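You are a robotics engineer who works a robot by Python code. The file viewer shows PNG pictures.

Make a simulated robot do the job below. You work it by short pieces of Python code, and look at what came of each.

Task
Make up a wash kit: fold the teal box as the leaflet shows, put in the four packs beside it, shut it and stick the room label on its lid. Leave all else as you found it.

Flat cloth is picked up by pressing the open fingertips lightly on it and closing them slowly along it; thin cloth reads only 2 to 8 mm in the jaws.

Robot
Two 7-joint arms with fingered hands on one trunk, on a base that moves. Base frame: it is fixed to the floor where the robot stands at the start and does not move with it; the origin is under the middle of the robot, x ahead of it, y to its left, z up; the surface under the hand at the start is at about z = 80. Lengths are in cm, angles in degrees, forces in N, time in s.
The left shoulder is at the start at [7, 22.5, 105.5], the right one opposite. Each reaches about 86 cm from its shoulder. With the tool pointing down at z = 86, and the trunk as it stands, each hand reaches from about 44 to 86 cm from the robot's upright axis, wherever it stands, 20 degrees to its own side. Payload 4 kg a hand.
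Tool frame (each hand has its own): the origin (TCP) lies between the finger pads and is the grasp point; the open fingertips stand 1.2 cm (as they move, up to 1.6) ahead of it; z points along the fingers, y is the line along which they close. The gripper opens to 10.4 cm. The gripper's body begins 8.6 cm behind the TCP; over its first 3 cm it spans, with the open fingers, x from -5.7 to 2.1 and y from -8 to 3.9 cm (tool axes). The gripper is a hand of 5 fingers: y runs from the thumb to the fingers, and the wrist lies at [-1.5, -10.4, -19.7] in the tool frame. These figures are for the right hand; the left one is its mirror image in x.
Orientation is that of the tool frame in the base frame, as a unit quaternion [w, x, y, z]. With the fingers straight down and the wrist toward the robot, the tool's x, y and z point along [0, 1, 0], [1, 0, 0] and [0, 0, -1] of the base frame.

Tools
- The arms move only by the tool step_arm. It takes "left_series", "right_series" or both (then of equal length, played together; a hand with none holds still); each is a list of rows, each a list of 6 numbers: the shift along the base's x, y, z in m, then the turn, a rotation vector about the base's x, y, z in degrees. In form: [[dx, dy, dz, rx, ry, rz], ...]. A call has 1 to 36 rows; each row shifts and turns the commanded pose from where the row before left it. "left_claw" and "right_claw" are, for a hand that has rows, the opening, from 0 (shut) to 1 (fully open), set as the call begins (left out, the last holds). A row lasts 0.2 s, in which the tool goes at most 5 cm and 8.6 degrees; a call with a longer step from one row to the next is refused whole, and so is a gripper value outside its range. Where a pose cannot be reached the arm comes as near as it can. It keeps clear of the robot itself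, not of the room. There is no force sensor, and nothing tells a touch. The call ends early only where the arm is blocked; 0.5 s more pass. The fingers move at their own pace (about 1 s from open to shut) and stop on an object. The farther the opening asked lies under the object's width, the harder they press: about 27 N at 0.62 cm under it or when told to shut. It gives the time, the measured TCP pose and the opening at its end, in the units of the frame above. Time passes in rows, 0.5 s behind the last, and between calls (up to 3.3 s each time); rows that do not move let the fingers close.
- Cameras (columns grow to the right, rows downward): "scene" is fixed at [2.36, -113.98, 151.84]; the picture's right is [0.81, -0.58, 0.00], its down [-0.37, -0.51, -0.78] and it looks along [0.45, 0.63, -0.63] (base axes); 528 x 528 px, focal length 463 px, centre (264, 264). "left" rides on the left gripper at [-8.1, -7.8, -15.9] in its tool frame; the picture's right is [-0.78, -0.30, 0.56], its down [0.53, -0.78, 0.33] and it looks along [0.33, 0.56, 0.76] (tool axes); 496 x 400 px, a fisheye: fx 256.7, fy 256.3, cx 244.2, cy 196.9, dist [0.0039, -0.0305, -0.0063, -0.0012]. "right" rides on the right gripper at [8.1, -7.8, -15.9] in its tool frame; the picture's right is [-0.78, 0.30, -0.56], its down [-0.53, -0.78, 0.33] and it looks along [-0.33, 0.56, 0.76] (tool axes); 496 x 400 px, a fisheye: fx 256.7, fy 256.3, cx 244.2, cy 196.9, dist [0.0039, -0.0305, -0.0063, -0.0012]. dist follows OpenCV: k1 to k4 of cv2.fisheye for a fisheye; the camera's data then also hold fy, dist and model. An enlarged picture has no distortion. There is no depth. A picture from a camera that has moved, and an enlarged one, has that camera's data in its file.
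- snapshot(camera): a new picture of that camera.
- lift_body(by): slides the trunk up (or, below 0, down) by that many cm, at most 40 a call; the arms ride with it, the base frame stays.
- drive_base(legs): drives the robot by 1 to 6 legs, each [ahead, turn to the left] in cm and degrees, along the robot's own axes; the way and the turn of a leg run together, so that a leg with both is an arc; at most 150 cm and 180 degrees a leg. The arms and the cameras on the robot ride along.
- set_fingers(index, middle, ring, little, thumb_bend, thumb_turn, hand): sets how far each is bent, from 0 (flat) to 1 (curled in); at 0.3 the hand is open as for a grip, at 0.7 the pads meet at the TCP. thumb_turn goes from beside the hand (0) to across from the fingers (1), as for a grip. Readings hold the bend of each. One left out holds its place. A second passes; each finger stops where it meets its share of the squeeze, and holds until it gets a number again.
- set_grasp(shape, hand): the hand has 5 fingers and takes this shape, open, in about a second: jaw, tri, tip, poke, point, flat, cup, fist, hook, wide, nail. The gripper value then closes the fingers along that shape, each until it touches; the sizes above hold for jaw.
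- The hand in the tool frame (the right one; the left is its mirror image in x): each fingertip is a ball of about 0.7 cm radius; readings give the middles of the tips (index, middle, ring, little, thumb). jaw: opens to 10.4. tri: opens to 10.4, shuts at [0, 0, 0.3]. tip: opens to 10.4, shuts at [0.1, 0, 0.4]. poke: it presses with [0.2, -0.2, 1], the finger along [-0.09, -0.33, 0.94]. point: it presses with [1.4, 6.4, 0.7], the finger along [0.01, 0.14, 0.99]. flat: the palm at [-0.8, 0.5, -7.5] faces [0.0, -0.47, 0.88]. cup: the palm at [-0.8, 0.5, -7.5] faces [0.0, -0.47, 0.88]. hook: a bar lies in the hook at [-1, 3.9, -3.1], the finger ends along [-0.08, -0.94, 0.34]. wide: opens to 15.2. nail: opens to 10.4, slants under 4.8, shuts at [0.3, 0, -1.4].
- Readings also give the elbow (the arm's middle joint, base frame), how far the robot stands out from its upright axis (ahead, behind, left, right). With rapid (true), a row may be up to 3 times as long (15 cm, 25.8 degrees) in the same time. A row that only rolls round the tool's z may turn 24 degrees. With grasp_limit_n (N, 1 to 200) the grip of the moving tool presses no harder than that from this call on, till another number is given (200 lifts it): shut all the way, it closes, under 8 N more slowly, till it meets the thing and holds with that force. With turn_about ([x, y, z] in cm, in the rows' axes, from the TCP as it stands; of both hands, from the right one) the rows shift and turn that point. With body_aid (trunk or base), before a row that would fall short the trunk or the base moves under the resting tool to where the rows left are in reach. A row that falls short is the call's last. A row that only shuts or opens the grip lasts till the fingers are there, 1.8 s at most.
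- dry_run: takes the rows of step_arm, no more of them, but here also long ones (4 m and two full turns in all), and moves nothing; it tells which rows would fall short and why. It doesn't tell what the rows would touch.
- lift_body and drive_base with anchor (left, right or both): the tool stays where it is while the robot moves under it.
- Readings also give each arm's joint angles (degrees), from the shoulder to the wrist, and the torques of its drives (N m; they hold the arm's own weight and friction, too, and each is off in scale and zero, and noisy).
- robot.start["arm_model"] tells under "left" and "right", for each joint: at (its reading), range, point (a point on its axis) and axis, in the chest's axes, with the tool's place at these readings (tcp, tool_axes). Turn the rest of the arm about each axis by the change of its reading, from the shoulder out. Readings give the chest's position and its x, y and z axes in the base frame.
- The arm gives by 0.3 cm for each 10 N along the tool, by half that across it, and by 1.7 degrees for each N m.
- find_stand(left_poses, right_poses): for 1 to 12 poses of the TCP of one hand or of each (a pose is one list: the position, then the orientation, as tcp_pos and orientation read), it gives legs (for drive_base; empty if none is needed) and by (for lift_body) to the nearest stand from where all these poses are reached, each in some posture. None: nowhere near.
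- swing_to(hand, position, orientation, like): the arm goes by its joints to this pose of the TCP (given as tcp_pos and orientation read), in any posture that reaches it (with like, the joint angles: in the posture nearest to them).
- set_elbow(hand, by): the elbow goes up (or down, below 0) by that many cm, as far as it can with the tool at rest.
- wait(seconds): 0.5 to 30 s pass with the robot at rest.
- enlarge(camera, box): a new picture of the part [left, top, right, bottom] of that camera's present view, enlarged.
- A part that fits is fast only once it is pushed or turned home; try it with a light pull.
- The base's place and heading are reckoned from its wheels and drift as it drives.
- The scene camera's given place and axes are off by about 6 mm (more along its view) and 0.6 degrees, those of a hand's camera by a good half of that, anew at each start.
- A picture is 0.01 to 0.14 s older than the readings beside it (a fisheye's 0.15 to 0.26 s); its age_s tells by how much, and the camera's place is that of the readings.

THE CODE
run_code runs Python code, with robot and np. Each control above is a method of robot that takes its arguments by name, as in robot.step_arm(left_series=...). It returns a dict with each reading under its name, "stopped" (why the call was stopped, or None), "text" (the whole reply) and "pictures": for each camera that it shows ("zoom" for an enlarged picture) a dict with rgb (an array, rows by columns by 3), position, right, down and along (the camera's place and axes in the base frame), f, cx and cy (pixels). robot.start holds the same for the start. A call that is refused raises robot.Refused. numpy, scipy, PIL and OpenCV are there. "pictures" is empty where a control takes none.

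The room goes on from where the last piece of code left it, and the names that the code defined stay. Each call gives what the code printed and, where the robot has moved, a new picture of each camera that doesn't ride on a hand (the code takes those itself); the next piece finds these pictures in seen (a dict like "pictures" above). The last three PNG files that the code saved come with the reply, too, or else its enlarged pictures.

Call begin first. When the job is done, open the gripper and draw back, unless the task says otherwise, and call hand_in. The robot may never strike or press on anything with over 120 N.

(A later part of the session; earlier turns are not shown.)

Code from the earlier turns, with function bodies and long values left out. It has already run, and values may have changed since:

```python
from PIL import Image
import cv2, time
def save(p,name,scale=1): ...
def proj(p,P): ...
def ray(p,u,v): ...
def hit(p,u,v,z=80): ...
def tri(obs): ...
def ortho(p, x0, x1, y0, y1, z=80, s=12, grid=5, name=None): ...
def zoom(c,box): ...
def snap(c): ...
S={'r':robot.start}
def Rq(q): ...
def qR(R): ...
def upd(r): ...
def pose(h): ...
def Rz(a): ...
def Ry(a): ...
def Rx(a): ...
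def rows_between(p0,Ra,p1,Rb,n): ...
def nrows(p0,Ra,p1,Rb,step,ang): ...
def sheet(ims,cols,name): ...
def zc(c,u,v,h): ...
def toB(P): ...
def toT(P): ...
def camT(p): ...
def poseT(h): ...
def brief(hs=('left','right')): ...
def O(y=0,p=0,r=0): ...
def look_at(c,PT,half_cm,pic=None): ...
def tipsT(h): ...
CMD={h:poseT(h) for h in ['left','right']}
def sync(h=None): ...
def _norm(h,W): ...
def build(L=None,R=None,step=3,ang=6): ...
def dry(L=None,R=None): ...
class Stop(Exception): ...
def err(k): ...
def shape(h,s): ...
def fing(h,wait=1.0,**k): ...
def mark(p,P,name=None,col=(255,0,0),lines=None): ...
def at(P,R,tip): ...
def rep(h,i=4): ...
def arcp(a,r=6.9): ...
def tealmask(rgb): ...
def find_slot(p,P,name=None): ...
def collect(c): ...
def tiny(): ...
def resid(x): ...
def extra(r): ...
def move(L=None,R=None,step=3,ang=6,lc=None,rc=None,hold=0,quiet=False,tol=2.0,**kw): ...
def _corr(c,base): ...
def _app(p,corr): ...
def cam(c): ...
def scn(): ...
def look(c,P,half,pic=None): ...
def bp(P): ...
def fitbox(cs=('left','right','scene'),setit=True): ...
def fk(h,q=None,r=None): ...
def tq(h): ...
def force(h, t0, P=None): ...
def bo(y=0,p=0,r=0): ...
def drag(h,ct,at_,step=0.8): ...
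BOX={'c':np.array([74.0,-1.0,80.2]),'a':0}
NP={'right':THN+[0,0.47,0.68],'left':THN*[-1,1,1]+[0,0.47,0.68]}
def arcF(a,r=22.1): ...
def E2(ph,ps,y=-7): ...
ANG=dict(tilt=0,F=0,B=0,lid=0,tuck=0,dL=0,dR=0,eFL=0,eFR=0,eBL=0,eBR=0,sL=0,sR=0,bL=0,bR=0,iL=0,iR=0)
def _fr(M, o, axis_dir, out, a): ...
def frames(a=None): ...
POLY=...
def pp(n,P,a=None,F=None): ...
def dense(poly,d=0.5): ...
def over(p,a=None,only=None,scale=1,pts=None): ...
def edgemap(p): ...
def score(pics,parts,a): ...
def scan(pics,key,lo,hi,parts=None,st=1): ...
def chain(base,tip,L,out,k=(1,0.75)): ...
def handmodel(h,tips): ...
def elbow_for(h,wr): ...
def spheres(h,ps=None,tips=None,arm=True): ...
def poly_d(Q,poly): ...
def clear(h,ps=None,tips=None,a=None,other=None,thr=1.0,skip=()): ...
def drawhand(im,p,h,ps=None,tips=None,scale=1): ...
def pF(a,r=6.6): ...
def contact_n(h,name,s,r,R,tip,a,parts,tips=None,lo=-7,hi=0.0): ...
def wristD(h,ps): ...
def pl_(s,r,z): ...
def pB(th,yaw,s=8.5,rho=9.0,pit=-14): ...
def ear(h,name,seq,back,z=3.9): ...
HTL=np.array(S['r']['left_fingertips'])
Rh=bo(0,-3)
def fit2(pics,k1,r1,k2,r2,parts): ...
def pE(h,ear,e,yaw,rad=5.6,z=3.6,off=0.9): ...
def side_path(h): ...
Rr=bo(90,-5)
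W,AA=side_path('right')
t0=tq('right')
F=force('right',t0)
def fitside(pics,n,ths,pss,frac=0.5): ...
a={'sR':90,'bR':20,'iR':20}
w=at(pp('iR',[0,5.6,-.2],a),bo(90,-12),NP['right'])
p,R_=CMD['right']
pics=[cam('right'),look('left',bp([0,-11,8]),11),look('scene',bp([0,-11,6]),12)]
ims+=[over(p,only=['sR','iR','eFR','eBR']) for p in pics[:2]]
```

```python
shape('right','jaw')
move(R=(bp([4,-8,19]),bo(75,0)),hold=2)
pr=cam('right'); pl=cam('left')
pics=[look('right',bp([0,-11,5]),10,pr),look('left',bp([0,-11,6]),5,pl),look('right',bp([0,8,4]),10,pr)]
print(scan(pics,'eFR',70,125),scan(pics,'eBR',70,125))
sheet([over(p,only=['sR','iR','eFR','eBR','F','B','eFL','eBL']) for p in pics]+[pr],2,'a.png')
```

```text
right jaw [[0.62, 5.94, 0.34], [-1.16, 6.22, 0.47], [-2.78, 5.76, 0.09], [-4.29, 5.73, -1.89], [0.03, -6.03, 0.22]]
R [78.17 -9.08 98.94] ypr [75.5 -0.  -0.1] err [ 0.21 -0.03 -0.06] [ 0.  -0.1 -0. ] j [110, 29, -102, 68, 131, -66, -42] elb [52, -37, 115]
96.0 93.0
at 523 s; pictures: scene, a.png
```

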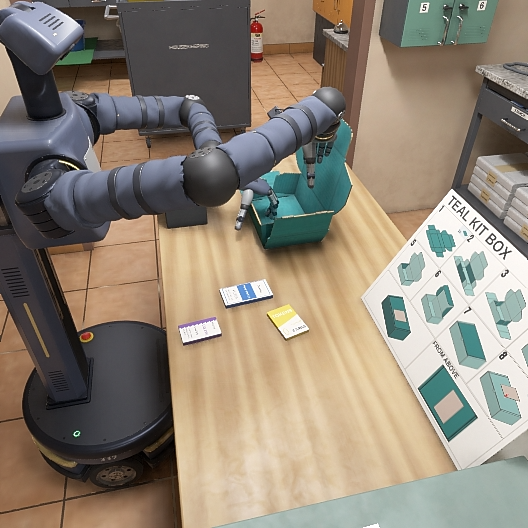

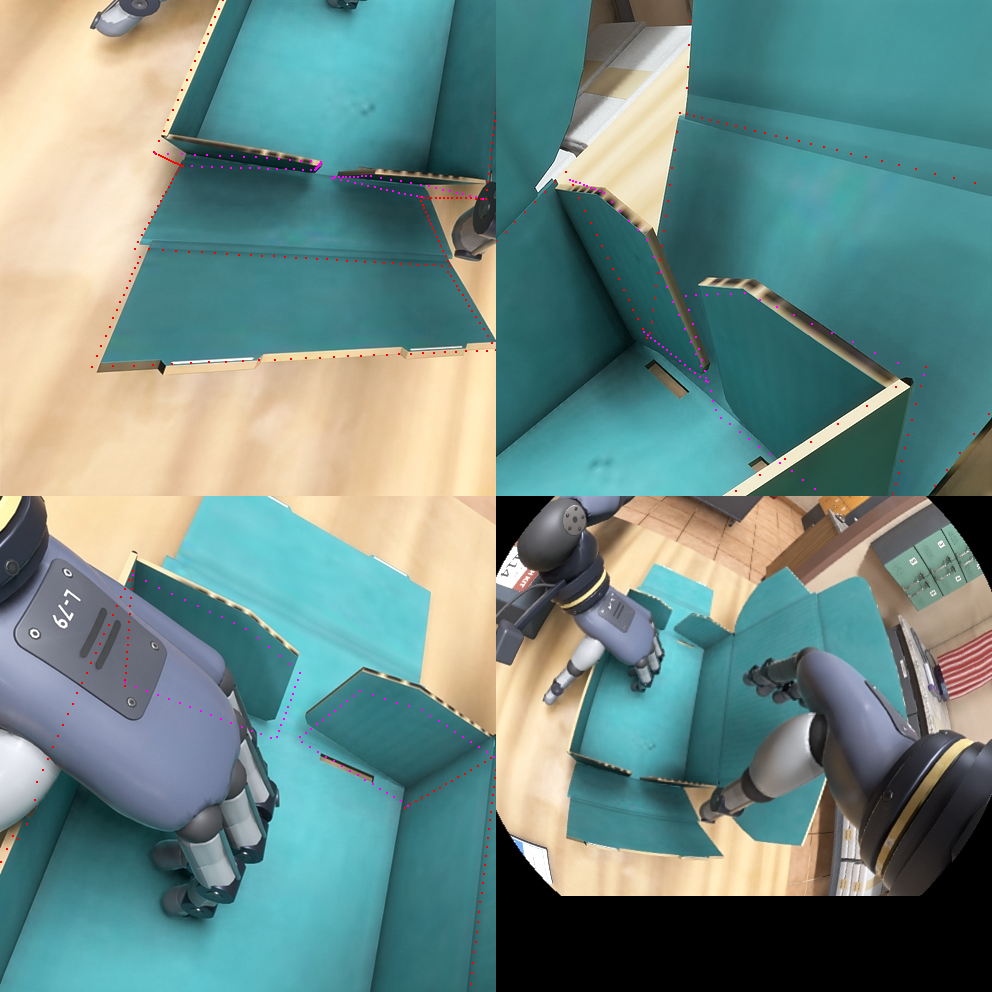

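```python
from scipy.optimize import minimize
EDG={n:[POLY[n]] for n in POLY}
EDG['floor']=[POLY['floor']]+[[(cx-1.55,cy-.22),(cx+1.55,cy-.22),(cx+1.55,cy+.22),(cx-1.55,cy+.22),(cx-1.55,cy-.22)] for cx in (-4.06,4.06) for cy in (-11.42,11.42)]
for n in 'LR': EDG['b'+n]=[]
def edge_samples(d=0.45):
    out={}
    for n in EDG:
        P=[];T=[]
        for poly in EDG[n]:
            for a,b in zip(poly[:-1],poly[1:]):
                a=np.array(a,float);b=np.array(b,float);L=np.linalg.norm(b-a);k=max(1,int(L/d))
                for t in (np.arange(k)+.5)/k: P.append([*(a+(b-a)*t),0]); T.append([*((b-a)/L),0])
        if P: out[n]=(np.array(P),np.array(T))
    return out
ES=edge_samples()
def visible(p,P,F,sph):
    C=p['position']; D=P-C; L=np.linalg.norm(D,axis=1); D=D/L[:,None]; vis=np.ones(len(P),bool)
    for n in POLY:
        M=F[n]; c=(C-M[:3,3])@M[:3,:3]; d=D@M[:3,:3]; t=-c[2]/np.where(np.abs(d[:,2])<1e-6,1e-6,d[:,2]); Q=c+d*t[:,None]; Q[:,2]=0
        vis&=~((t>0)&(t<L-0.7)&(poly_d(Q,POLY[n])<1e-6))
    for N_,Ps,Rs in sph:
        k=np.linalg.norm(Ps-C,axis=1)>Rs+1.5; V=Ps[k]-C; t=D@V.T; d2=(V**2).sum(1)-t**2
        vis&=~((t>0)&(t<L[:,None])&(d2<(Rs[k]+0.2)**2)).any(1)
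    return vis
def gmaps(p,sig):
    key='g%g'%sig
    if key not in p:
        a=np.log(np.asarray(p['rgb']).astype(np.float32)+25)*100; a=cv2.GaussianBlur(a,(0,0),1.0)
        gx=cv2.Sobel(a,cv2.CV_32F,1,0)/8; gy=cv2.Sobel(a,cv2.CV_32F,0,1)/8
        J=np.stack([(gx*gx).sum(2),(gx*gy).sum(2),(gy*gy).sum(2)],2); m=np.sqrt(J[...,0]+J[...,2])+1e-6
        J*=(np.minimum(m,14)/m**2)[...,None]
        p[key]=cv2.GaussianBlur(J,(0,0),sig)
    return p[key]
def fitall(pics,keys=(),pose=True,sigs=(5,2.5,1.5),tie=None,prt=True):
    keys=list(keys); sph=[spheres('left'),spheres('right')]
    def setx(x):
        if pose: BOX['c']=np.array([x[0],x[1],80.2]); BOX['a']=x[2]*4
        for k,v in zip(keys,x[3:]):
            for kk in k.split('+'): ANG[kk]=v*8
    x=np.array([BOX['c'][0],BOX['c'][1],BOX['a']/4]+[ANG[k.split('+')[0]]/8 for k in keys])
    nm=list(ES)
    def world():
        F=frames(); return F,np.vstack([ES[n][0]@F[n][:3,:3].T+F[n][:3,3] for n in nm]),np.vstack([ES[n][1]@F[n][:3,:3].T for n in nm])
    for sig in sigs:
        setx(x); F,P,T=world(); V=[visible(p,P,F,sph) for p in pics]; G=[gmaps(p,sig) for p in pics]
        def f(x):
            setx(x); F,P,T=world(); s=0
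            for p,v,g in zip(pics,V,G):
                if not v.any(): continue
                uv=proj(p,P[v]); t=proj(p,P[v]+0.05*T[v])-uv; t/=np.linalg.norm(t,axis=1)[:,None]+1e-9
                uv=(uv-0.5).astype(np.float32); J=cv2.remap(g,uv[:,:1].copy(),uv[:,1:].copy(),cv2.INTER_LINEAR)[:,0]
                nx,ny=t[:,1],-t[:,0]; a=J[:,0]*nx*nx+2*J[:,1]*nx*ny+J[:,2]*ny*ny; s+=(a-0.5*(J[:,0]+J[:,2]-a)).sum()
            return -s
        best=f(x)
        for st in ([0.4,0.2] if sig>3 else [0.15,0.07,0.035]):
            for it in range(6):
                imp=False
                for i in range(0 if pose else 3,len(x)):
                    for sg in (1,-1):
                        y=x.copy(); y[i]+=sg*st; v=f(y)
                        if v<best: best,x,imp=v,y,True; break
                if not imp: break
    setx(x)
    if prt: print('box',np.round(BOX['c'][:2],2),round(BOX['a'],2),{k:round(ANG[k.split('+')[0]],1) for k in keys})
ANG['eFR']=90; ANG['eBR']=90; BOX['c'][1]+=0.5
pics=[pics[0],pics[2],pr,pl,look('left',bp([0,-11,8]),10,pl),look('scene',bp([2,0,10]),20)]
t=time.time(); fitall(pics,['F','B','lid','eFR','eBR','eFL','eBL','sR','bR+iR','dL','dR']); print(time.time()-t)
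sheet([over(pics[i]) for i in (0,1,4,5)],2,'a.png')
```

```text
box [73.79 -0.25] 1.36 {'F': np.float64(83.8), 'B': np.float64(78.0), 'lid': np.float64(-0.4), 'eFR': np.float64(86.7), 'eBR': np.float64(86.4), 'eFL': np.float64(88.6), 'eBL': np.float64(87.3), 'sR': np.float64(57.8), 'bR+iR': np.float64(5.3), 'dL': np.float64(16.1), 'dR': np.float64(-1.3)}
4.754673719406128
at 523 s; pictures: a.png
```

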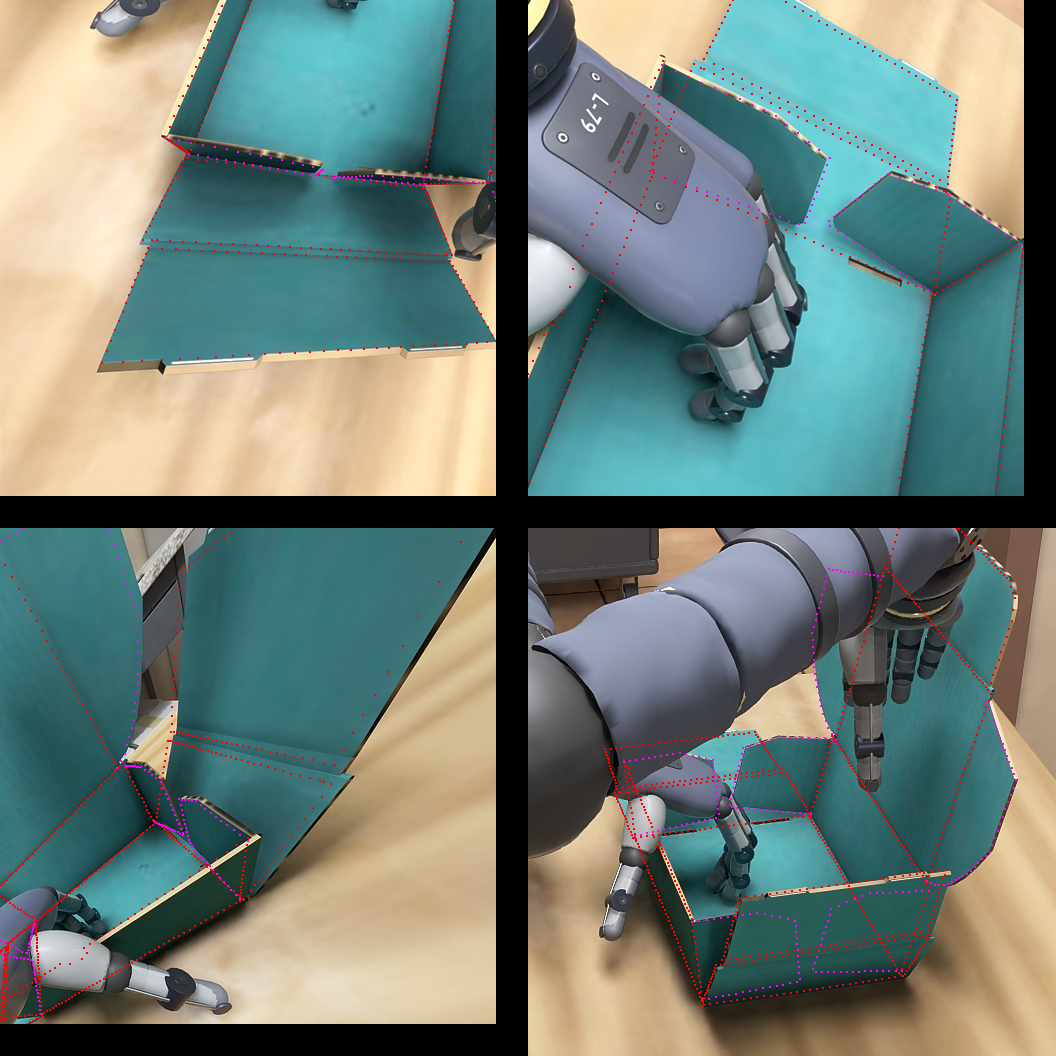

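```python
move(R=(bp([-1,-24,17]),bo(90,-25)),rc=0.55,hold=3)
JT={'right':np.array(S['r']['right_fingertips'])}; print(JT['right'])
def roll_path(h,st):
    n=h[0].upper(); sg=1 if h=='right' else -1; W=[]; AA=[]
    for th,ps,r,off,pit in st:
        a={'s'+n:th,'b'+n:min(ps/2,90),'i'+n:ps-min(ps/2,90)}; AA.append(a)
        W.append(at(pp('i'+n,[0.1,r,-off],a),bo(90*sg,pit),JT[h][1]))
    return W,AA
ST=[(58,10,5.6,2.5,-40),(58,10,5.6,1.0,-40),(72,18,5.6,1.0,-38),(85,25,5.6,1.0,-34),(90,40,5.6,0.95,-30),(90,60,5.6,0.9,-26),(90,78,5.6,0.87,-21),(90,92,5.6,0.87,-17),(90,106,5.7,0.87,-13),(90,120,5.9,0.87,-9),(90,132,6.1,0.87,-5)]
W,AA=roll_path('right',ST)
def toBox(P): return Rz(-BOX['a']).apply(np.array(P)-bp([0,0,0]))
for w,a in zip(W,AA): print([round(v) for v in a.values()],'thumb',np.round(toBox(w[0]+w[1].apply(JT['right'][4])),1),clear('right',w,a=a,other=spheres('left'),thr=0.6))
dry(R=W); tiny()
```

```text
R [ 73.29 -24.3   97.08] ypr [ 91.2 -25.2  -0.2] err [-0.08 -0.04  0.08] [ 0.2 -0.2 -0.3] j [93, 53, -85, 67, 149, -82, -77] elb [45, -48, 106]
[[ 0.54  3.61  0.45]
 [-1.14  3.53  0.4 ]
 [-2.72  3.67  0.02]
 [-4.27  3.83 -1.18]
 [ 0.07 -3.61  0.33]]
[58, 5, 5] thumb [ -1.1 -26.1   6.9] 
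[58, 5, 5] thumb [ -1.1 -24.7   7.4] mid2/iR:-0.7 mid3/iR:-0.6 ring3/iR:-0.2 ring2/iR:-0.1 ix2/iR:0.0 ix3/iR:0.0 lit3/iR:0.3
[72, 9, 9] thumb [ -1.1 -21.    9.3] ix3/iR:0.0 mid2/iR:-0.0 mid3/iR:0.0 ring3/iR:0.3 ring2/iR:0.5
[85, 12, 12] thumb [ -1.1 -17.4  10. ] ix3/iR:0.0 mid3/iR:0.1 mid2/iR:0.4 ring3/iR:0.4
[90, 20, 20] thumb [ -1.1 -15.    9.7] ix3/iR:0.0 mid3/iR:0.1 ring3/iR:0.4
[90, 30, 30] thumb [ -1.1 -13.6   8.8] ix3/iR:-0.0 mid3/iR:0.0 ring3/iR:0.4
[90, 39, 39] thumb [ -1.1 -12.8   7.8] ix3/iR:-0.0 mid3/iR:-0.0 th3/bR:0.1 th3/sR:0.1 ring3/iR:0.4 th3/eFR:0.5 th3/iR:0.6
[90, 46, 46] thumb [ -1.1 -12.6   6.8] th3/eFR:-0.3 th3/sR:-0.1 ix3/iR:-0.0 mid3/iR:-0.0 th3/bR:0.3 ring3/iR:0.4
[90, 53, 53] thumb [ -1.1 -12.6   5.8] th3/eFR:-0.3 th3/sR:-0.2 ix3/iR:-0.0 mid3/iR:-0.0 ring3/iR:0.4
[90, 60, 60] thumb [ -1.1 -12.8   4.8] th3/eFR:-0.1 ix3/iR:0.0 mid3/iR:-0.0 th3/sR:0.1 ring3/iR:0.4
[90, 66, 66] thumb [ -1.1 -13.3   4. ] ix3/iR:0.0 mid3/iR:0.0 ring3/iR:0.4 th3/eFR:0.4 th3/sR:0.5
every row is in reach
at 525 s; pictures: scene, t.png
```

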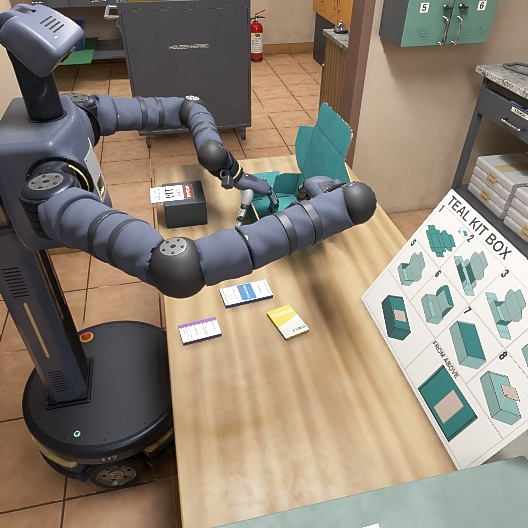

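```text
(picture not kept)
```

```python
ST=[(58,10,5.8,3.2,-40),(58,10,5.8,1.5,-40),(72,18,5.6,1.0,-38),(85,25,5.6,1.0,-35),(90,40,5.5,0.95,-33),(90,58,5.3,0.9,-31)]
W,AA=roll_path('right',ST)
def th_pose(h,y,z,pit,tips=None):
    sg=1 if h=='right' else -1; tp=(JT[h] if tips is None else tips)[4]
    return at(bp([-1.1,-sg*y,z]),bo(90*sg,pit),tp)
W2=[th_pose('right',12.95,6.6,-28),th_pose('right',12.8,5.6,-24)]
p,R_=CMD['right']
print(clear('right',(p+[0,-5,0],None or R_),thr=1.5),'|',clear('right',W[0],thr=1.5))
move(R=[(p+[0,-5,0],None),(W[0][0]+[0,-1.5,2],W[0][1]),W[0]],step=2,quiet=True); t0=tq('right')
move(R=W[1:]+W2,step=1.2,ang=4,hold=1); print(force('right',t0))
ANG.update(sR=90,bR=46,iR=46)
pl=cam('left'); pr=cam('right'); pics=[look('left',bp([0,-9,7]),8,pl),look('right',bp([-2,-9,7]),10,pr),look('scene',bp([0,-11,6]),12),pl]
fitall(pics,['F','B','sR','bR','iR'])
sheet([over(p,only=['sR','bR','iR','F','B']) for p in pics[:3]],2,'a.png')
```

```text
| 
R [72.88 -9.96 87.55] ypr [ 91.5 -24.4  -0.4] err [-0.12 -0.05  0.18] [ 0.4 -0.4 -0. ] j [71, 42, -66, 80, 127, -67, -65] elb [48, -43, 97]
[ 2.   2.5 -4.6]
box [73.41 -0.72] 0.94 {'F': np.float64(85.6), 'B': np.float64(81.4), 'sR': np.float64(90.0), 'bR': np.float64(50.7), 'iR': np.float64(39.0)}
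at 532 s; pictures: scene, a.png
```

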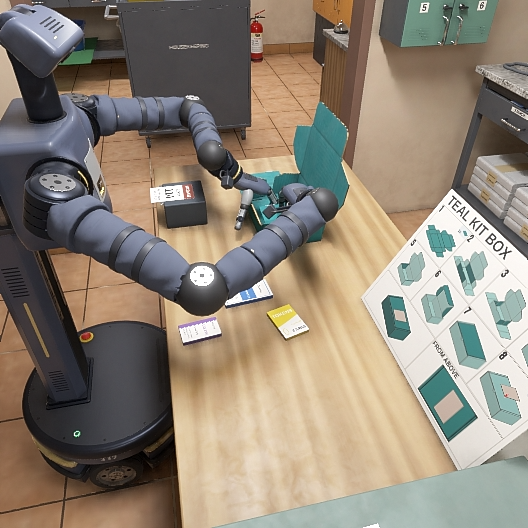

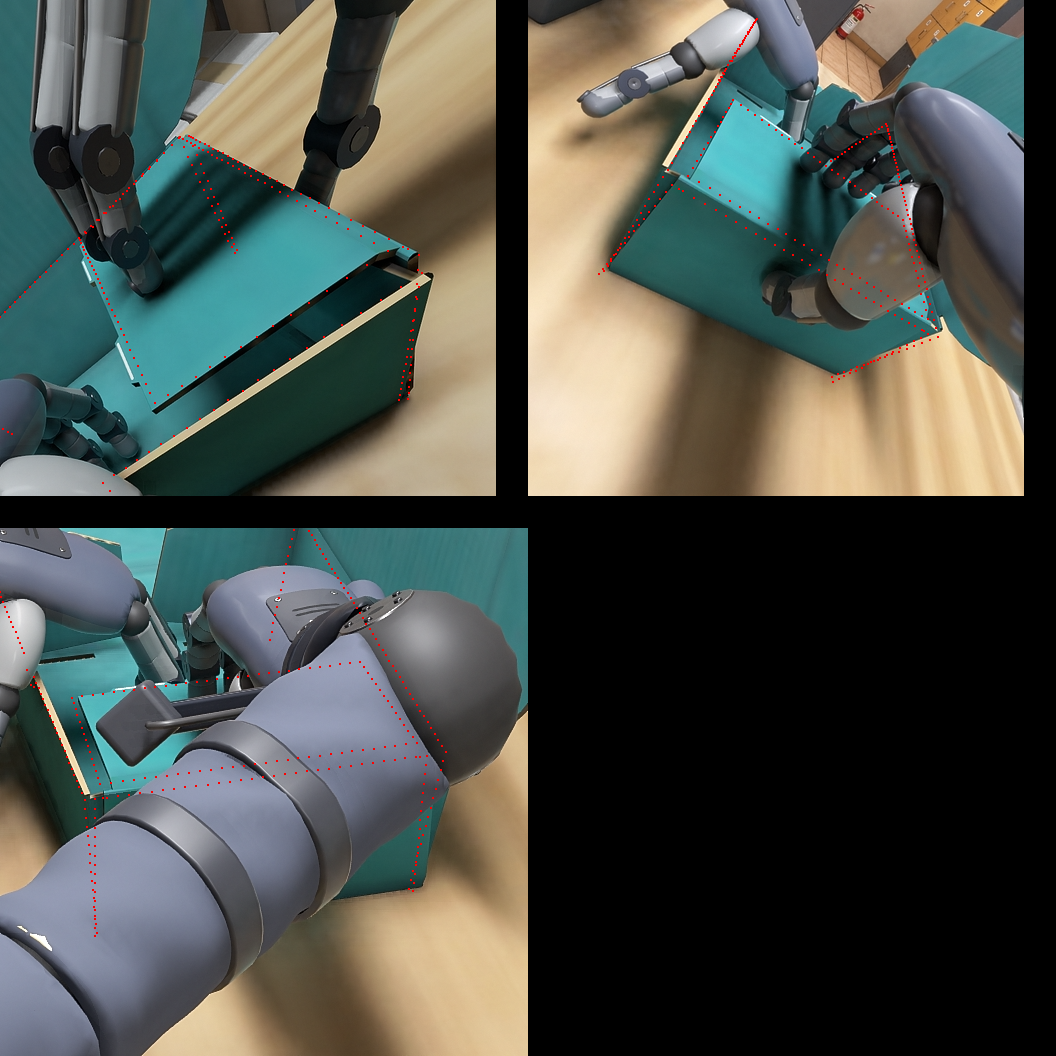

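```python
BOX['c']=np.array([73.7,-0.3,80.2]); BOX['a']=1.25
move(R=[th_pose('right',12.8,4.6,-18),th_pose('right',12.8,3.8,-11),th_pose('right',12.8,3.5,-8)],step=0.8,ang=3,hold=1); print(force('right',t0))
def jtips(c):
    t=JT['right'].copy(); d=(0.55-c)*10.4/2; t[:4,1]-=d; t[4,1]+=d; return t
move(R=th_pose('right',12.8,3.2,-3,jtips(0.42)),rc=0.42,step=0.5,ang=3,hold=1); print(S['r']['right_fingertips'],force('right',t0))
ANG.update(sR=90,bR=75,iR=70)
pl=cam('left'); pr=cam('right'); pics=[look('left',bp([0,-9,5]),7,pl),look('right',bp([-4,-9,6]),10,pr)]
fitall(pics,['F','B','sR','bR','iR'],pose=False)
sheet([over(p,only=['sR','bR','iR']) for p in pics[:2]],2,'a.png')
```

```text
R [72.71 -9.51 84.54] ypr [91.5 -8.4 -0.2] err [-0.16  0.08  0.21] [ 0.4 -0.2  0.2] j [77, 38, -74, 81, 115, -68, -56] elb [50, -42, 99]
[ 4.   0.6 -4.8]
R [72.87 -9.95 84.07] ypr [91.3 -3.3 -0.4] err [-0.01  0.26  0.39] [ 0.4 -0.4  0. ] j [79, 37, -76, 81, 112, -69, -53] elb [50, -41, 100]
[[0.6, 3.43, 0.39], [-1.11, 3.5, 0.48], [-2.67, 3.17, 0.04], [-4.23, 3.18, -1.19], [0.07, -3.07, 0.34]] [ 5.3 -1.8 -8.6]
box [73.7 -0.3] 1.25 {'F': np.float64(85.0), 'B': np.float64(83.2), 'sR': np.float64(93.5), 'bR': np.float64(69.3), 'iR': np.float64(62.4)}
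at 536 s; pictures: scene, a.png
```

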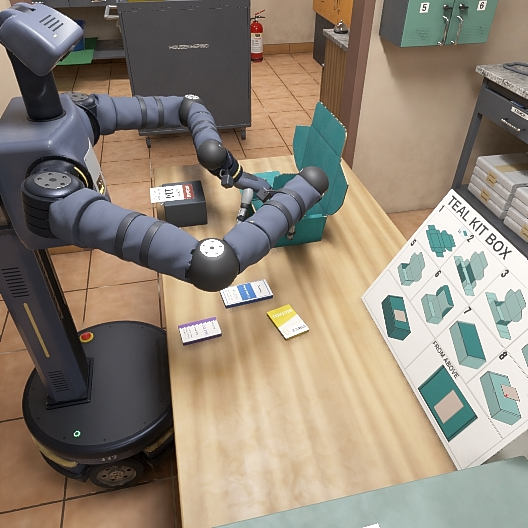

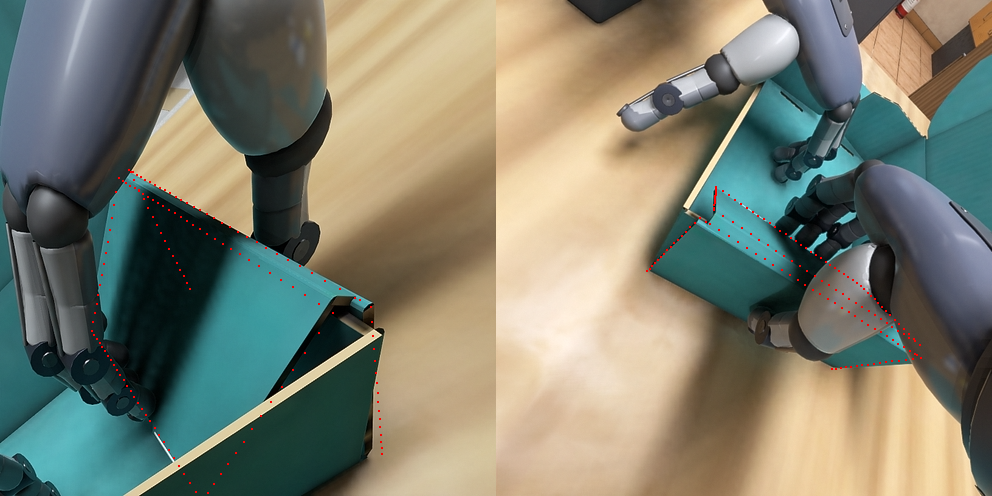

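```python
r=upd(robot.wait(seconds=1.0)); print(r['right_fingertips'],r['right_grip_width'],r['right_bend']); err('right'); print(force('right',t0))
pl=cam('left'); print(np.round([toBox(t) for t in tipsT('right')],2))
sheet([look('left',bp([-1,-7,4]),4,pl),look('left',bp([-7,-11,7.5]),2.0,pl)],2,'a.png')
```

```text
[[0.57, 3.53, 0.43], [-1.11, 3.5, 0.48], [-2.67, 3.17, 0.04], [-4.23, 3.18, -1.19], [0.03, -2.87, 0.17]] 5.1 [0.49, 0.48, 0.51, 0.53, 0.52, 1.0]
R [ 72.8  -10.09  84.05] ypr [91.4 -3.5 -0.4] err [-0.08  0.12  0.37] [ 0.5 -0.4  0.1] j [79, 37, -76, 81, 112, -69, -53] elb [51, -41, 100]
[ 4.8 -2.7 -8.5]
[[-1.690e+00 -6.220e+00  3.830e+00]
 [-1.000e-02 -6.240e+00  3.790e+00]
 [ 1.550e+00 -6.590e+00  4.220e+00]
 [ 3.100e+00 -6.650e+00  5.460e+00]
 [-1.130e+00 -1.262e+01  3.710e+00]]
at 537 s; pictures: scene, a.png
```

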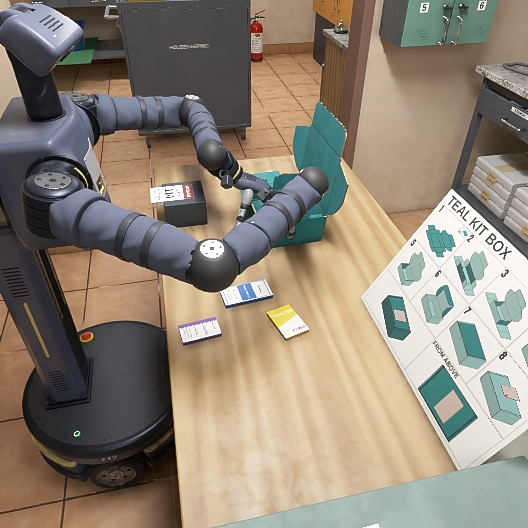

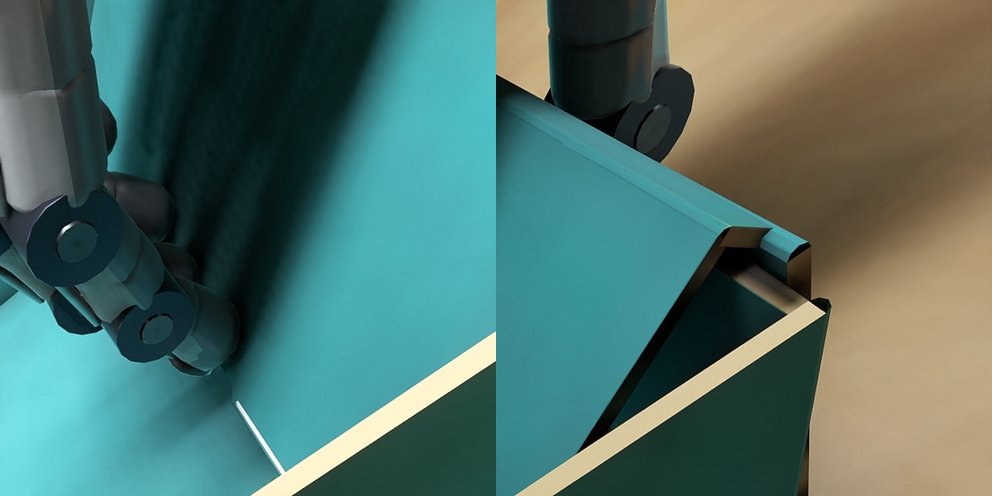

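```python
def show_tips(h): print(S['r'][h+'_grip_width'],np.round([toBox(t) for t in tipsT(h)[[0,1,4]]],1).tolist())
for c,pit in [(0.3,-2),(0.18,0)]:
    move(R=th_pose('right',12.55,3.3,pit,jtips(c)),rc=c,step=0.3,ang=3,hold=3,grasp_limit_n=12); show_tips('right'); print(force('right',t0))
    if S['r']['right_grip_width']>c*10.4+1.2: break
pl=cam('left'); pr=cam('right')
sheet([look('left',bp([0,-9,5]),7,pl),look('right',bp([-4,-9,6]),10,pr)],2,'a.png')
```

```text
R [ 72.8  -10.1   83.94] ypr [91.4 -2.8 -0.4] err [-0.1   0.47  0.23] [ 0.8 -0.4  0.2] j [79, 38, -77, 82, 111, -70, -53] elb [51, -41, 100]
5.0 [[-1.7, -6.2, 3.7], [0.0, -6.2, 3.7], [-1.1, -12.6, 3.5]]
[ 4.4 -3.7 -7.3]
at 538 s; pictures: scene, a.png
```

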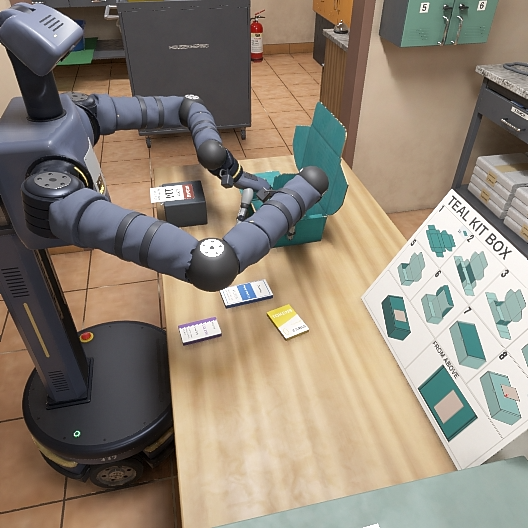

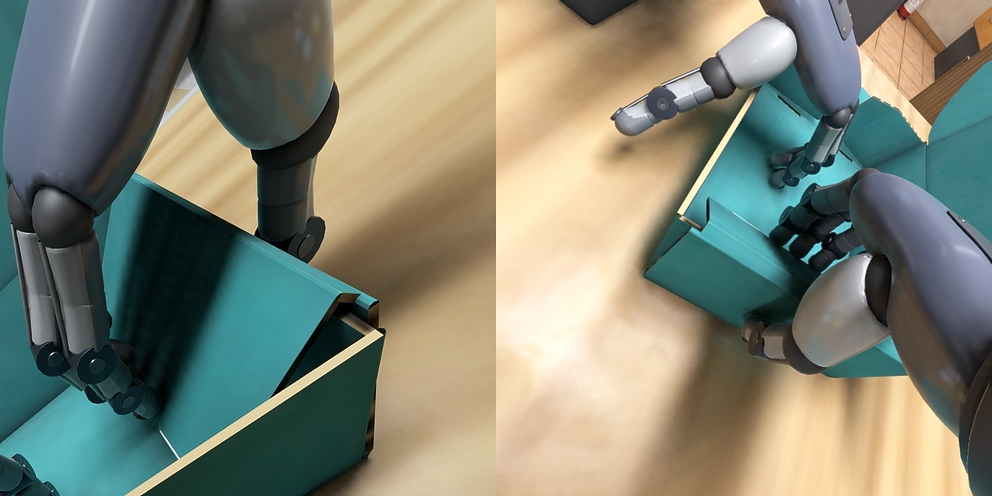

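```python
p,R_=CMD['left']
move(L=[(p+[0,0,10],None)],step=2,quiet=True)
tgt=(bp([5,7,9.5]),bo(-60,-20)); print(clear('left',tgt,other=spheres('right'),thr=1.5))
tgt=(bp([1,9,13]),bo(-55,-20)); print(clear('left',tgt,other=spheres('right'),thr=1.5)); dry(L=tgt)
move(L=tgt,hold=2); show_tips('right'); err('right')
pl=cam('left')
sheet([pl,look('left',bp([0,-9,4]),9,pl)],2,'a.png')
```

```text
ring2/lid:-0.9 lit1/lid:-0.8 ring3/lid:-0.7 ring1/lid:-0.6 lit2/lid:-0.5 mid2/lid:0.2 mid3/lid:0.3 palm/dL:0.5 lit3/lid:0.6
lit3/lid:1.1
every row is in reach
L [74.55  8.77 93.24] ypr [-54.3 -19.5   0.3] err [0.05 0.05 0.24] [ 0.6  0.1 -0.4] j [79, 49, -72, 104, 86, -45, -1] elb [46, 46, 102]
4.86 [[-1.6, -6.8, 3.6], [0.1, -6.6, 3.6], [-1.0, -12.9, 3.4]]
R [ 72.9  -10.43  83.78] ypr [91.4 -2.6 -0.2] err [0.01 0.15 0.07] [ 0.6 -0.2  0.2] j [79, 38, -77, 82, 111, -69, -54] elb [50, -41, 101]
at 543 s; pictures: scene, a.png
```

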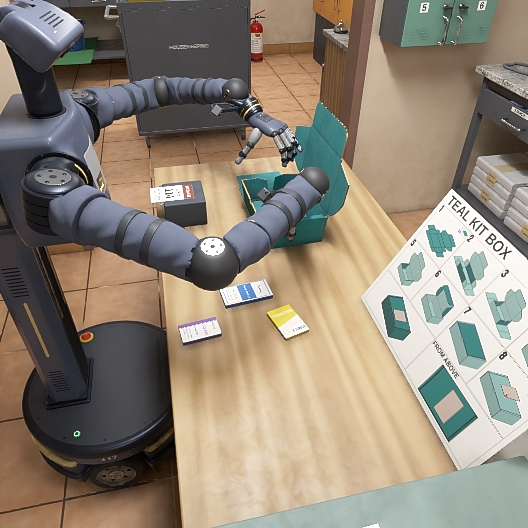

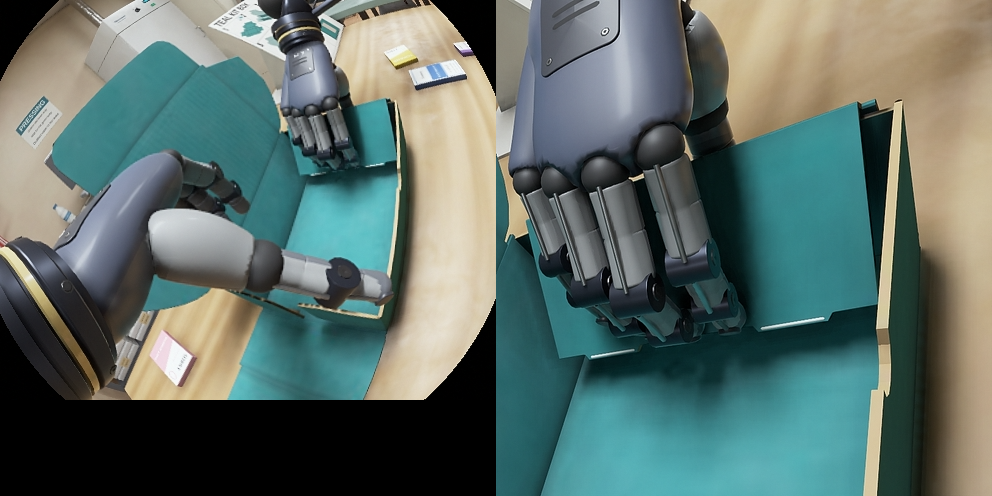

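```python
pics=[pl,look('left',bp([0,-9,4]),9,pl),look('left',bp([0,3,4]),14,pl),cam('right')]
fitall(pics,['F','B','sR','bR','iR'])
Rh=bo(0,-3)
move(L=[at(bp([-2.5,3,13]),Rh,HTL[1]),at(bp([-2.5,3,2]),Rh,HTL[1])],step=2,quiet=True)
move(L=at(bp([-2.5,3,0.1]),Rh,HTL[1]),step=0.7,quiet=True); show_tips('right')
p,R_=CMD['right']
move(R=(p+[0,-0.2,-0.2],None),rc=0.2,step=0.1,hold=5,grasp_limit_n=27); show_tips('right'); print(force('right',t0),S['r']['right_fingertips'])
pl=cam('left'); pr=cam('right')
sheet([look('left',bp([0,-9,5]),7,pl),look('right',bp([-4,-9,6]),10,pr)],2,'a.png')
```

```text
box [73.8  -0.45] 1.11 {'F': np.float64(82.3), 'B': np.float64(82.0), 'sR': np.float64(87.1), 'bR': np.float64(77.6), 'iR': np.float64(59.0)}
4.2 [[-1.8, -7.2, 3.4], [-0.1, -7.1, 3.3], [-1.2, -12.8, 3.3]]
R [ 72.87 -10.91  83.64] ypr [91.5 -2.5 -0.4] err [-0.02 -0.14  0.13] [ 0.5 -0.3  0.3] j [78, 38, -77, 81, 111, -69, -54] elb [50, -41, 101]
3.6 [[-1.8, -7.6, 3.3], [-0.1, -7.5, 3.3], [-1.1, -12.7, 3.3]]
[ 3.4  1.3 -6.5] [[0.63, 2.84, 0.42], [-1.09, 2.91, 0.43], [-2.8, 2.68, 0.05], [-4.37, 2.56, -1.26], [0.04, -2.3, 0.2]]
at 550 s; pictures: scene, a.png
```

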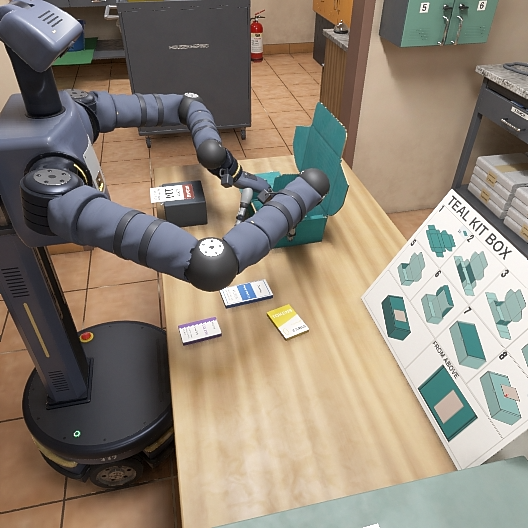

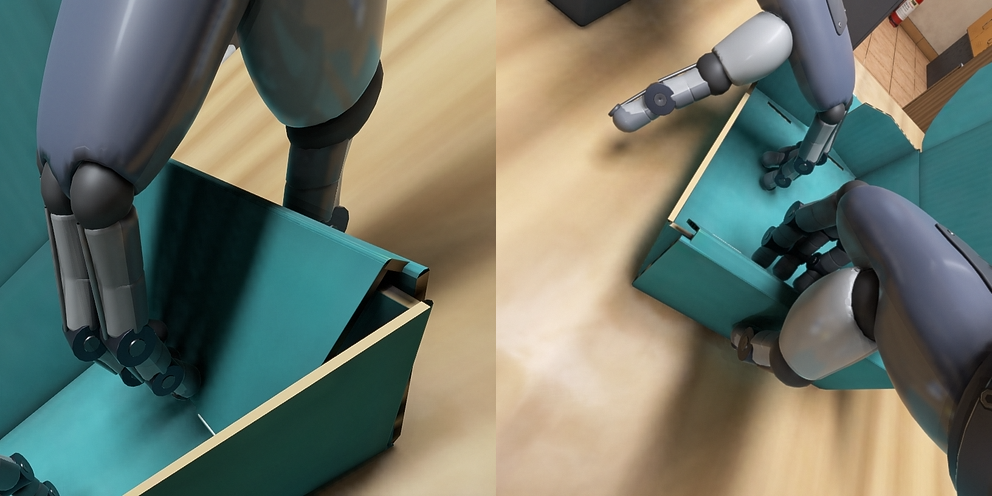

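```python
def close_loop(h,n,z0=3.2,y=12.6,claw=0.0,stop=1.3):
    k=h[0].upper(); kw={('rc' if h=='right' else 'lc'):claw}
    for i in range(n):
        tp=np.array(S['r'][h+'_fingertips']); tp[4,1]+=0.15; z=max(2.5,z0-0.15*i)
        move(**{k:th_pose(h,y,z,-1,tp)},**kw,step=0.25,hold=1,quiet=True); show_tips(h); print('   ',np.round(poseT(h)[0]-CMD[h][0],2),force(h,t0))
        if S['r'][h+'_grip_width']<stop: break
close_loop('right',4,claw=0.05)
pl=cam('left'); pr=cam('right')
sheet([look('left',bp([0,-9,5]),7,pl),look('right',bp([-4,-9,6]),10,pr)],2,'a.png')
```

```text
3.59 [[-1.8, -7.6, 3.3], [-0.0, -7.5, 3.3], [-1.2, -12.7, 3.4]]
    [-0.06  0.01  0.21] [ 3.5  1.2 -6.3]
3.59 [[-1.8, -7.6, 3.3], [-0.1, -7.5, 3.3], [-1.2, -12.8, 3.3]]
    [-0.08 -0.01  0.33] [ 3.5 -0.  -9.3]
3.59 [[-1.8, -7.6, 3.3], [-0.1, -7.5, 3.3], [-1.2, -12.8, 3.3]]
    [-0.08 -0.01  0.46] [  4.1   0.5 -11.4]
3.59 [[-1.8, -7.6, 3.3], [-0.1, -7.5, 3.3], [-1.2, -12.8, 3.3]]
    [-0.08 -0.01  0.6 ] [  3.9   0.7 -12.7]
at 554 s; pictures: scene, a.png
```

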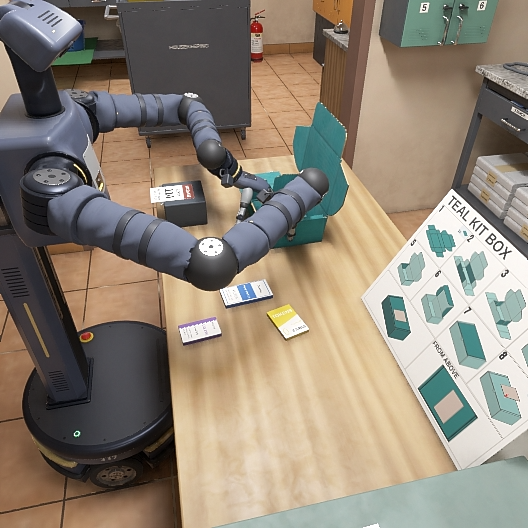

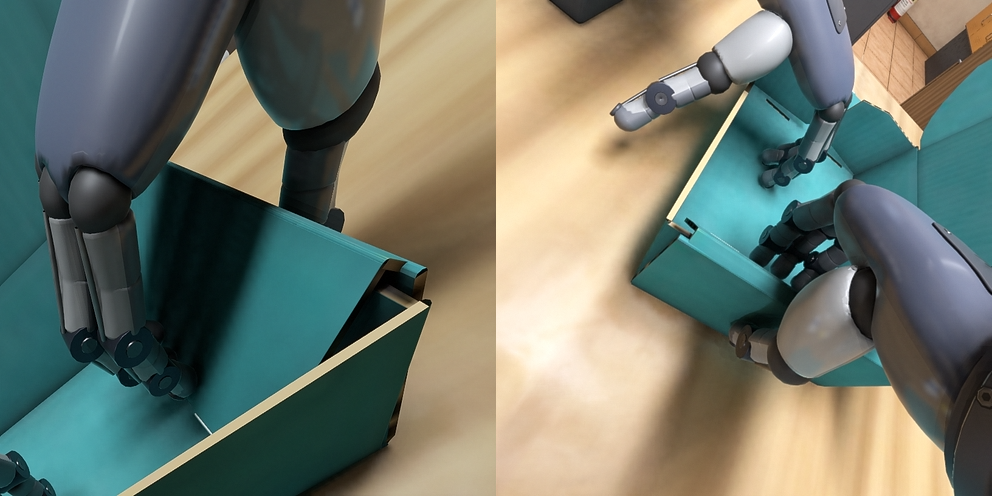

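```python
p,R_=CMD['right']; move(R=(p+[0,0,0.55],None),quiet=True); show_tips('right'); print(S['r']['right_bend'],force('right',t0))
for i in range(3):
    r=upd(robot.set_fingers(hand='right',index=0.7,middle=0.7,ring=0.7)); show_tips('right'); print(r['right_bend'],np.round(poseT('right')[0]-CMD['right'][0],2),force('right',t0))
pl=cam('left'); pr=cam('right')
sheet([look('left',bp([0,-9,5]),7,pl),look('right',bp([-4,-9,6]),10,pr)],2,'a.png')
```

```text
3.58 [[-1.8, -7.6, 3.3], [-0.1, -7.6, 3.3], [-1.2, -12.8, 3.4]]
[0.54, 0.53, 0.56, 0.58, 0.58, 1.0] [ 3.2  0.3 -5.4]
3.67 [[-1.9, -7.5, 3.4], [-0.1, -7.5, 3.3], [-1.2, -12.6, 3.5]]
[0.52, 0.51, 0.54, 0.58, 0.58, 1.0] [-0.23 -0.06  0.24] [ 4.6  2.2 -7.4]
3.54 [[-2.0, -7.6, 3.3], [-0.1, -7.5, 3.3], [-1.2, -12.6, 3.4]]
[0.53, 0.52, 0.55, 0.58, 0.58, 1.0] [-0.1   0.01  0.14] [ 2.8  0.3 -7. ]
3.5 [[-1.9, -7.7, 3.2], [-0.1, -7.6, 3.1], [-1.1, -12.6, 3.3]]
[0.53, 0.52, 0.56, 0.58, 0.58, 1.0] [-0.11  0.04  0.16] [ 3.7  0.1 -7.8]
at 558 s; pictures: scene, a.png
```

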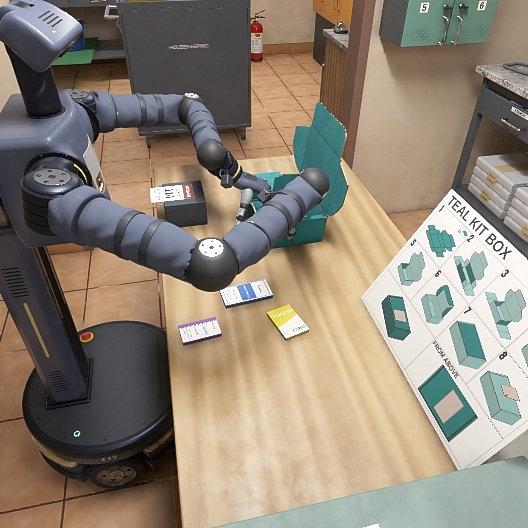

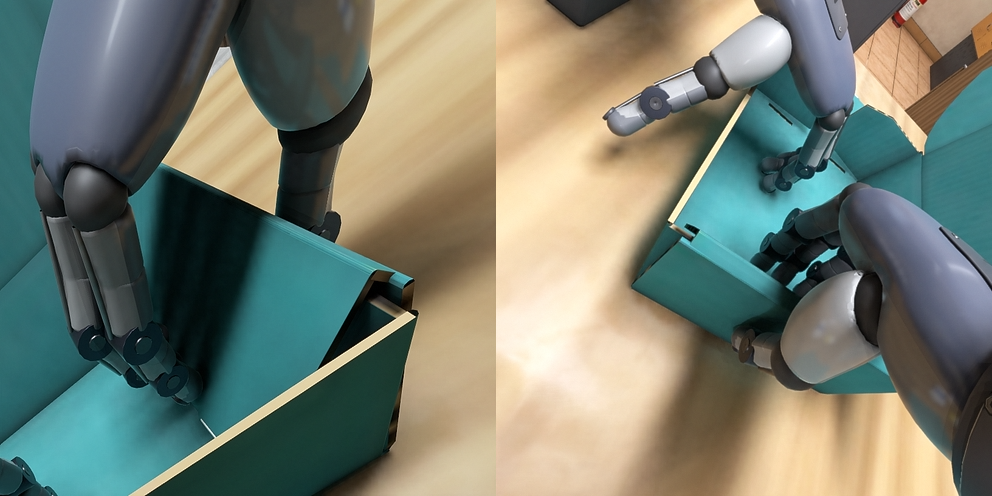

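```python
p,R_=CMD['left']
move(L=[(p+[0,0,10],None)],step=2,quiet=True)
CAMO={'left':np.array([-8.1,-7.8,-15.9]),'right':np.array([8.1,-7.8,-15.9])}
tgt=at(bp([-3,33,14.5]),bo(-75,-35),CAMO['left'])
print(clear('left',tgt,other=spheres('right'),thr=1.5)); 
move(L=(bp([-2,18,14]),bo(-60,-10)),quiet=True)
fing('left',index=0,middle=1,ring=1,little=1,thumb_bend=0.3,thumb_turn=1,wait=3); fing('left',thumb_bend=1,thumb_turn=1,wait=2)
for yaw,pit,z in [(-75,-35,14.5),(-75,-45,14),(-60,-45,14),(-45,-45,14),(-45,-50,14)]:
    tgt=at(bp([-3,33,z]),bo(yaw,pit),CAMO['left']); print(yaw,pit,np.round(toBox(tgt[0]),1),clear('left',tgt,other=spheres('right'),thr=1.5))
show_tips('right'); tiny()
```

```text
left [0.0, 1.0, 1.0, 0.95, 0.32, 0.97] [[-1.22, 9.65, -2.47], [0.99, -0.74, -5.82], [2.54, -0.91, -6.19], [4.19, -1.9, -5.8], [-0.03, -6.01, 0.14]]
left [0.0, 1.0, 1.0, 1.0, 1.0, 0.93] [[-1.24, 9.6, -2.5], [0.99, -0.74, -5.82], [2.54, -0.91, -6.19], [3.94, -1.09, -6.72], [-1.08, 3.78, -3.38]]
-75 -35 [ 8.8 20.1  5.9] ix3/dL:-0.3 ix2/dL:-0.2 ix1/dL:-0.0
-75 -45 [ 9.2 18.9  8.3] ix2/dL:-0.7 ix3/dL:-0.7 ix1/dL:-0.1 th3/dL:0.7
-60 -45 [12.4 22.5  8.3] 
-45 -45 [14.6 26.9  8.3] 
-45 -50 [14.9 26.6  9.8] 
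3.43 [[-1.8, -7.7, 3.2], [-0.1, -7.7, 3.1], [-1.2, -12.6, 3.3]]
at 571 s; pictures: scene, t.png
```

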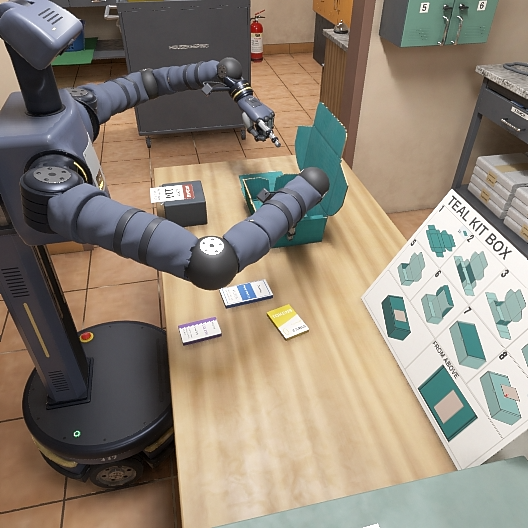

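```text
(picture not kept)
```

```python
def pcheck(h,W,thr=0.7,a=None,other=True,skip=(),tips=None):
    rows,poses=build(**{h[0].upper():W},step=1.5,ang=6); oh=spheres('right' if h=='left' else 'left') if other else None; worst={}
    for i,ps in enumerate(poses[h]):
        for t in clear(h,ps,tips=tips,a=a,other=oh,thr=thr,skip=skip).split():
            k,v=t.rsplit(':',1)
            if float(v)<worst.get(k,(9,0))[0]: worst[k]=(float(v),i)
    print('check',len(poses[h]),sorted([(v[0],k,v[1]) for k,v in worst.items()])[:8]); return min([v[0] for v in worst.values()]+[9])
ANG.update(sR=90,bR=80,iR=70)
W=[(bp([-2,28,14]),bo(-55,-20)),at(bp([-2,38,15.5]),bo(-55,-42),CAMO['left'])]
dry(L=W)
if pcheck('left',W)>0.7:
    move(L=W,hold=2); pl=cam('left'); sheet([pl,look('left',bp([0,-9,3]),9,pl)],2,'a.png')
```

```text
every row is in reach
check 19 []
L [87.28 29.25 88.81] ypr [-54.4 -41.9   0.5] err [-0.01  0.25 -0.09] [ 0.3 -0.3 -0.2] j [61, 46, -48, 54, 136, -56, -78] elb [46, 45, 95]
at 573 s; pictures: scene, a.png
```

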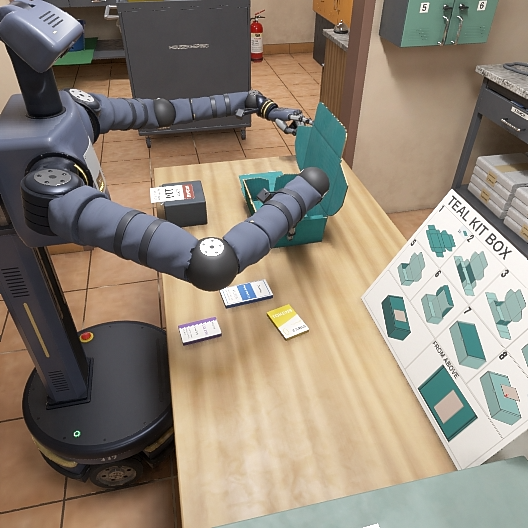

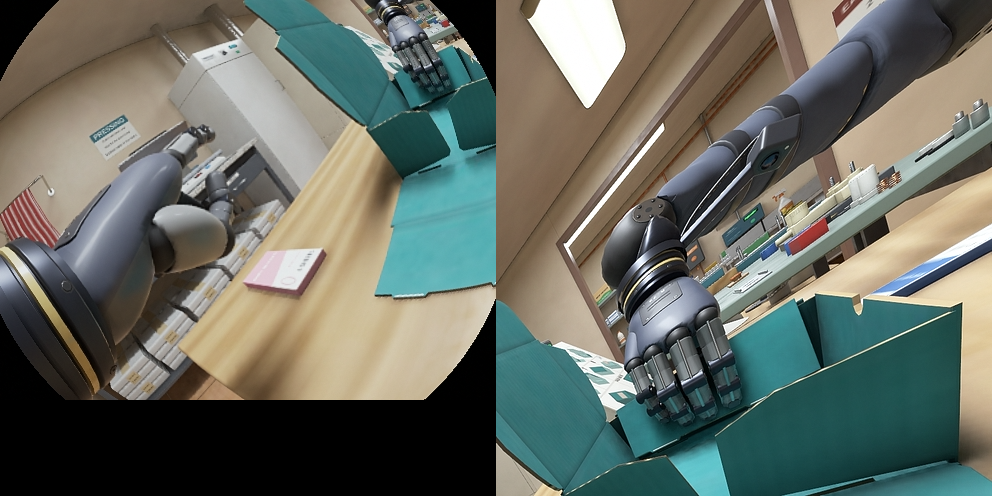

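```python
def zbox(c,box,pic): return _app(camT(zoom(c,box)),pic['corr'])
z1=zbox('left',[395,55,465,125],pl); z2=zbox('left',[405,78,450,123],pl)
def bright(p,g=0.6): return Image.fromarray((255*(np.asarray(p['rgb'])/255.)**g).astype(np.uint8))
sheet([bright(z1).resize((744,744),Image.LANCZOS),bright(z2).resize((744,744),Image.LANCZOS)],2,'a.png')
```

```text
at 573 s; pictures: a.png
```

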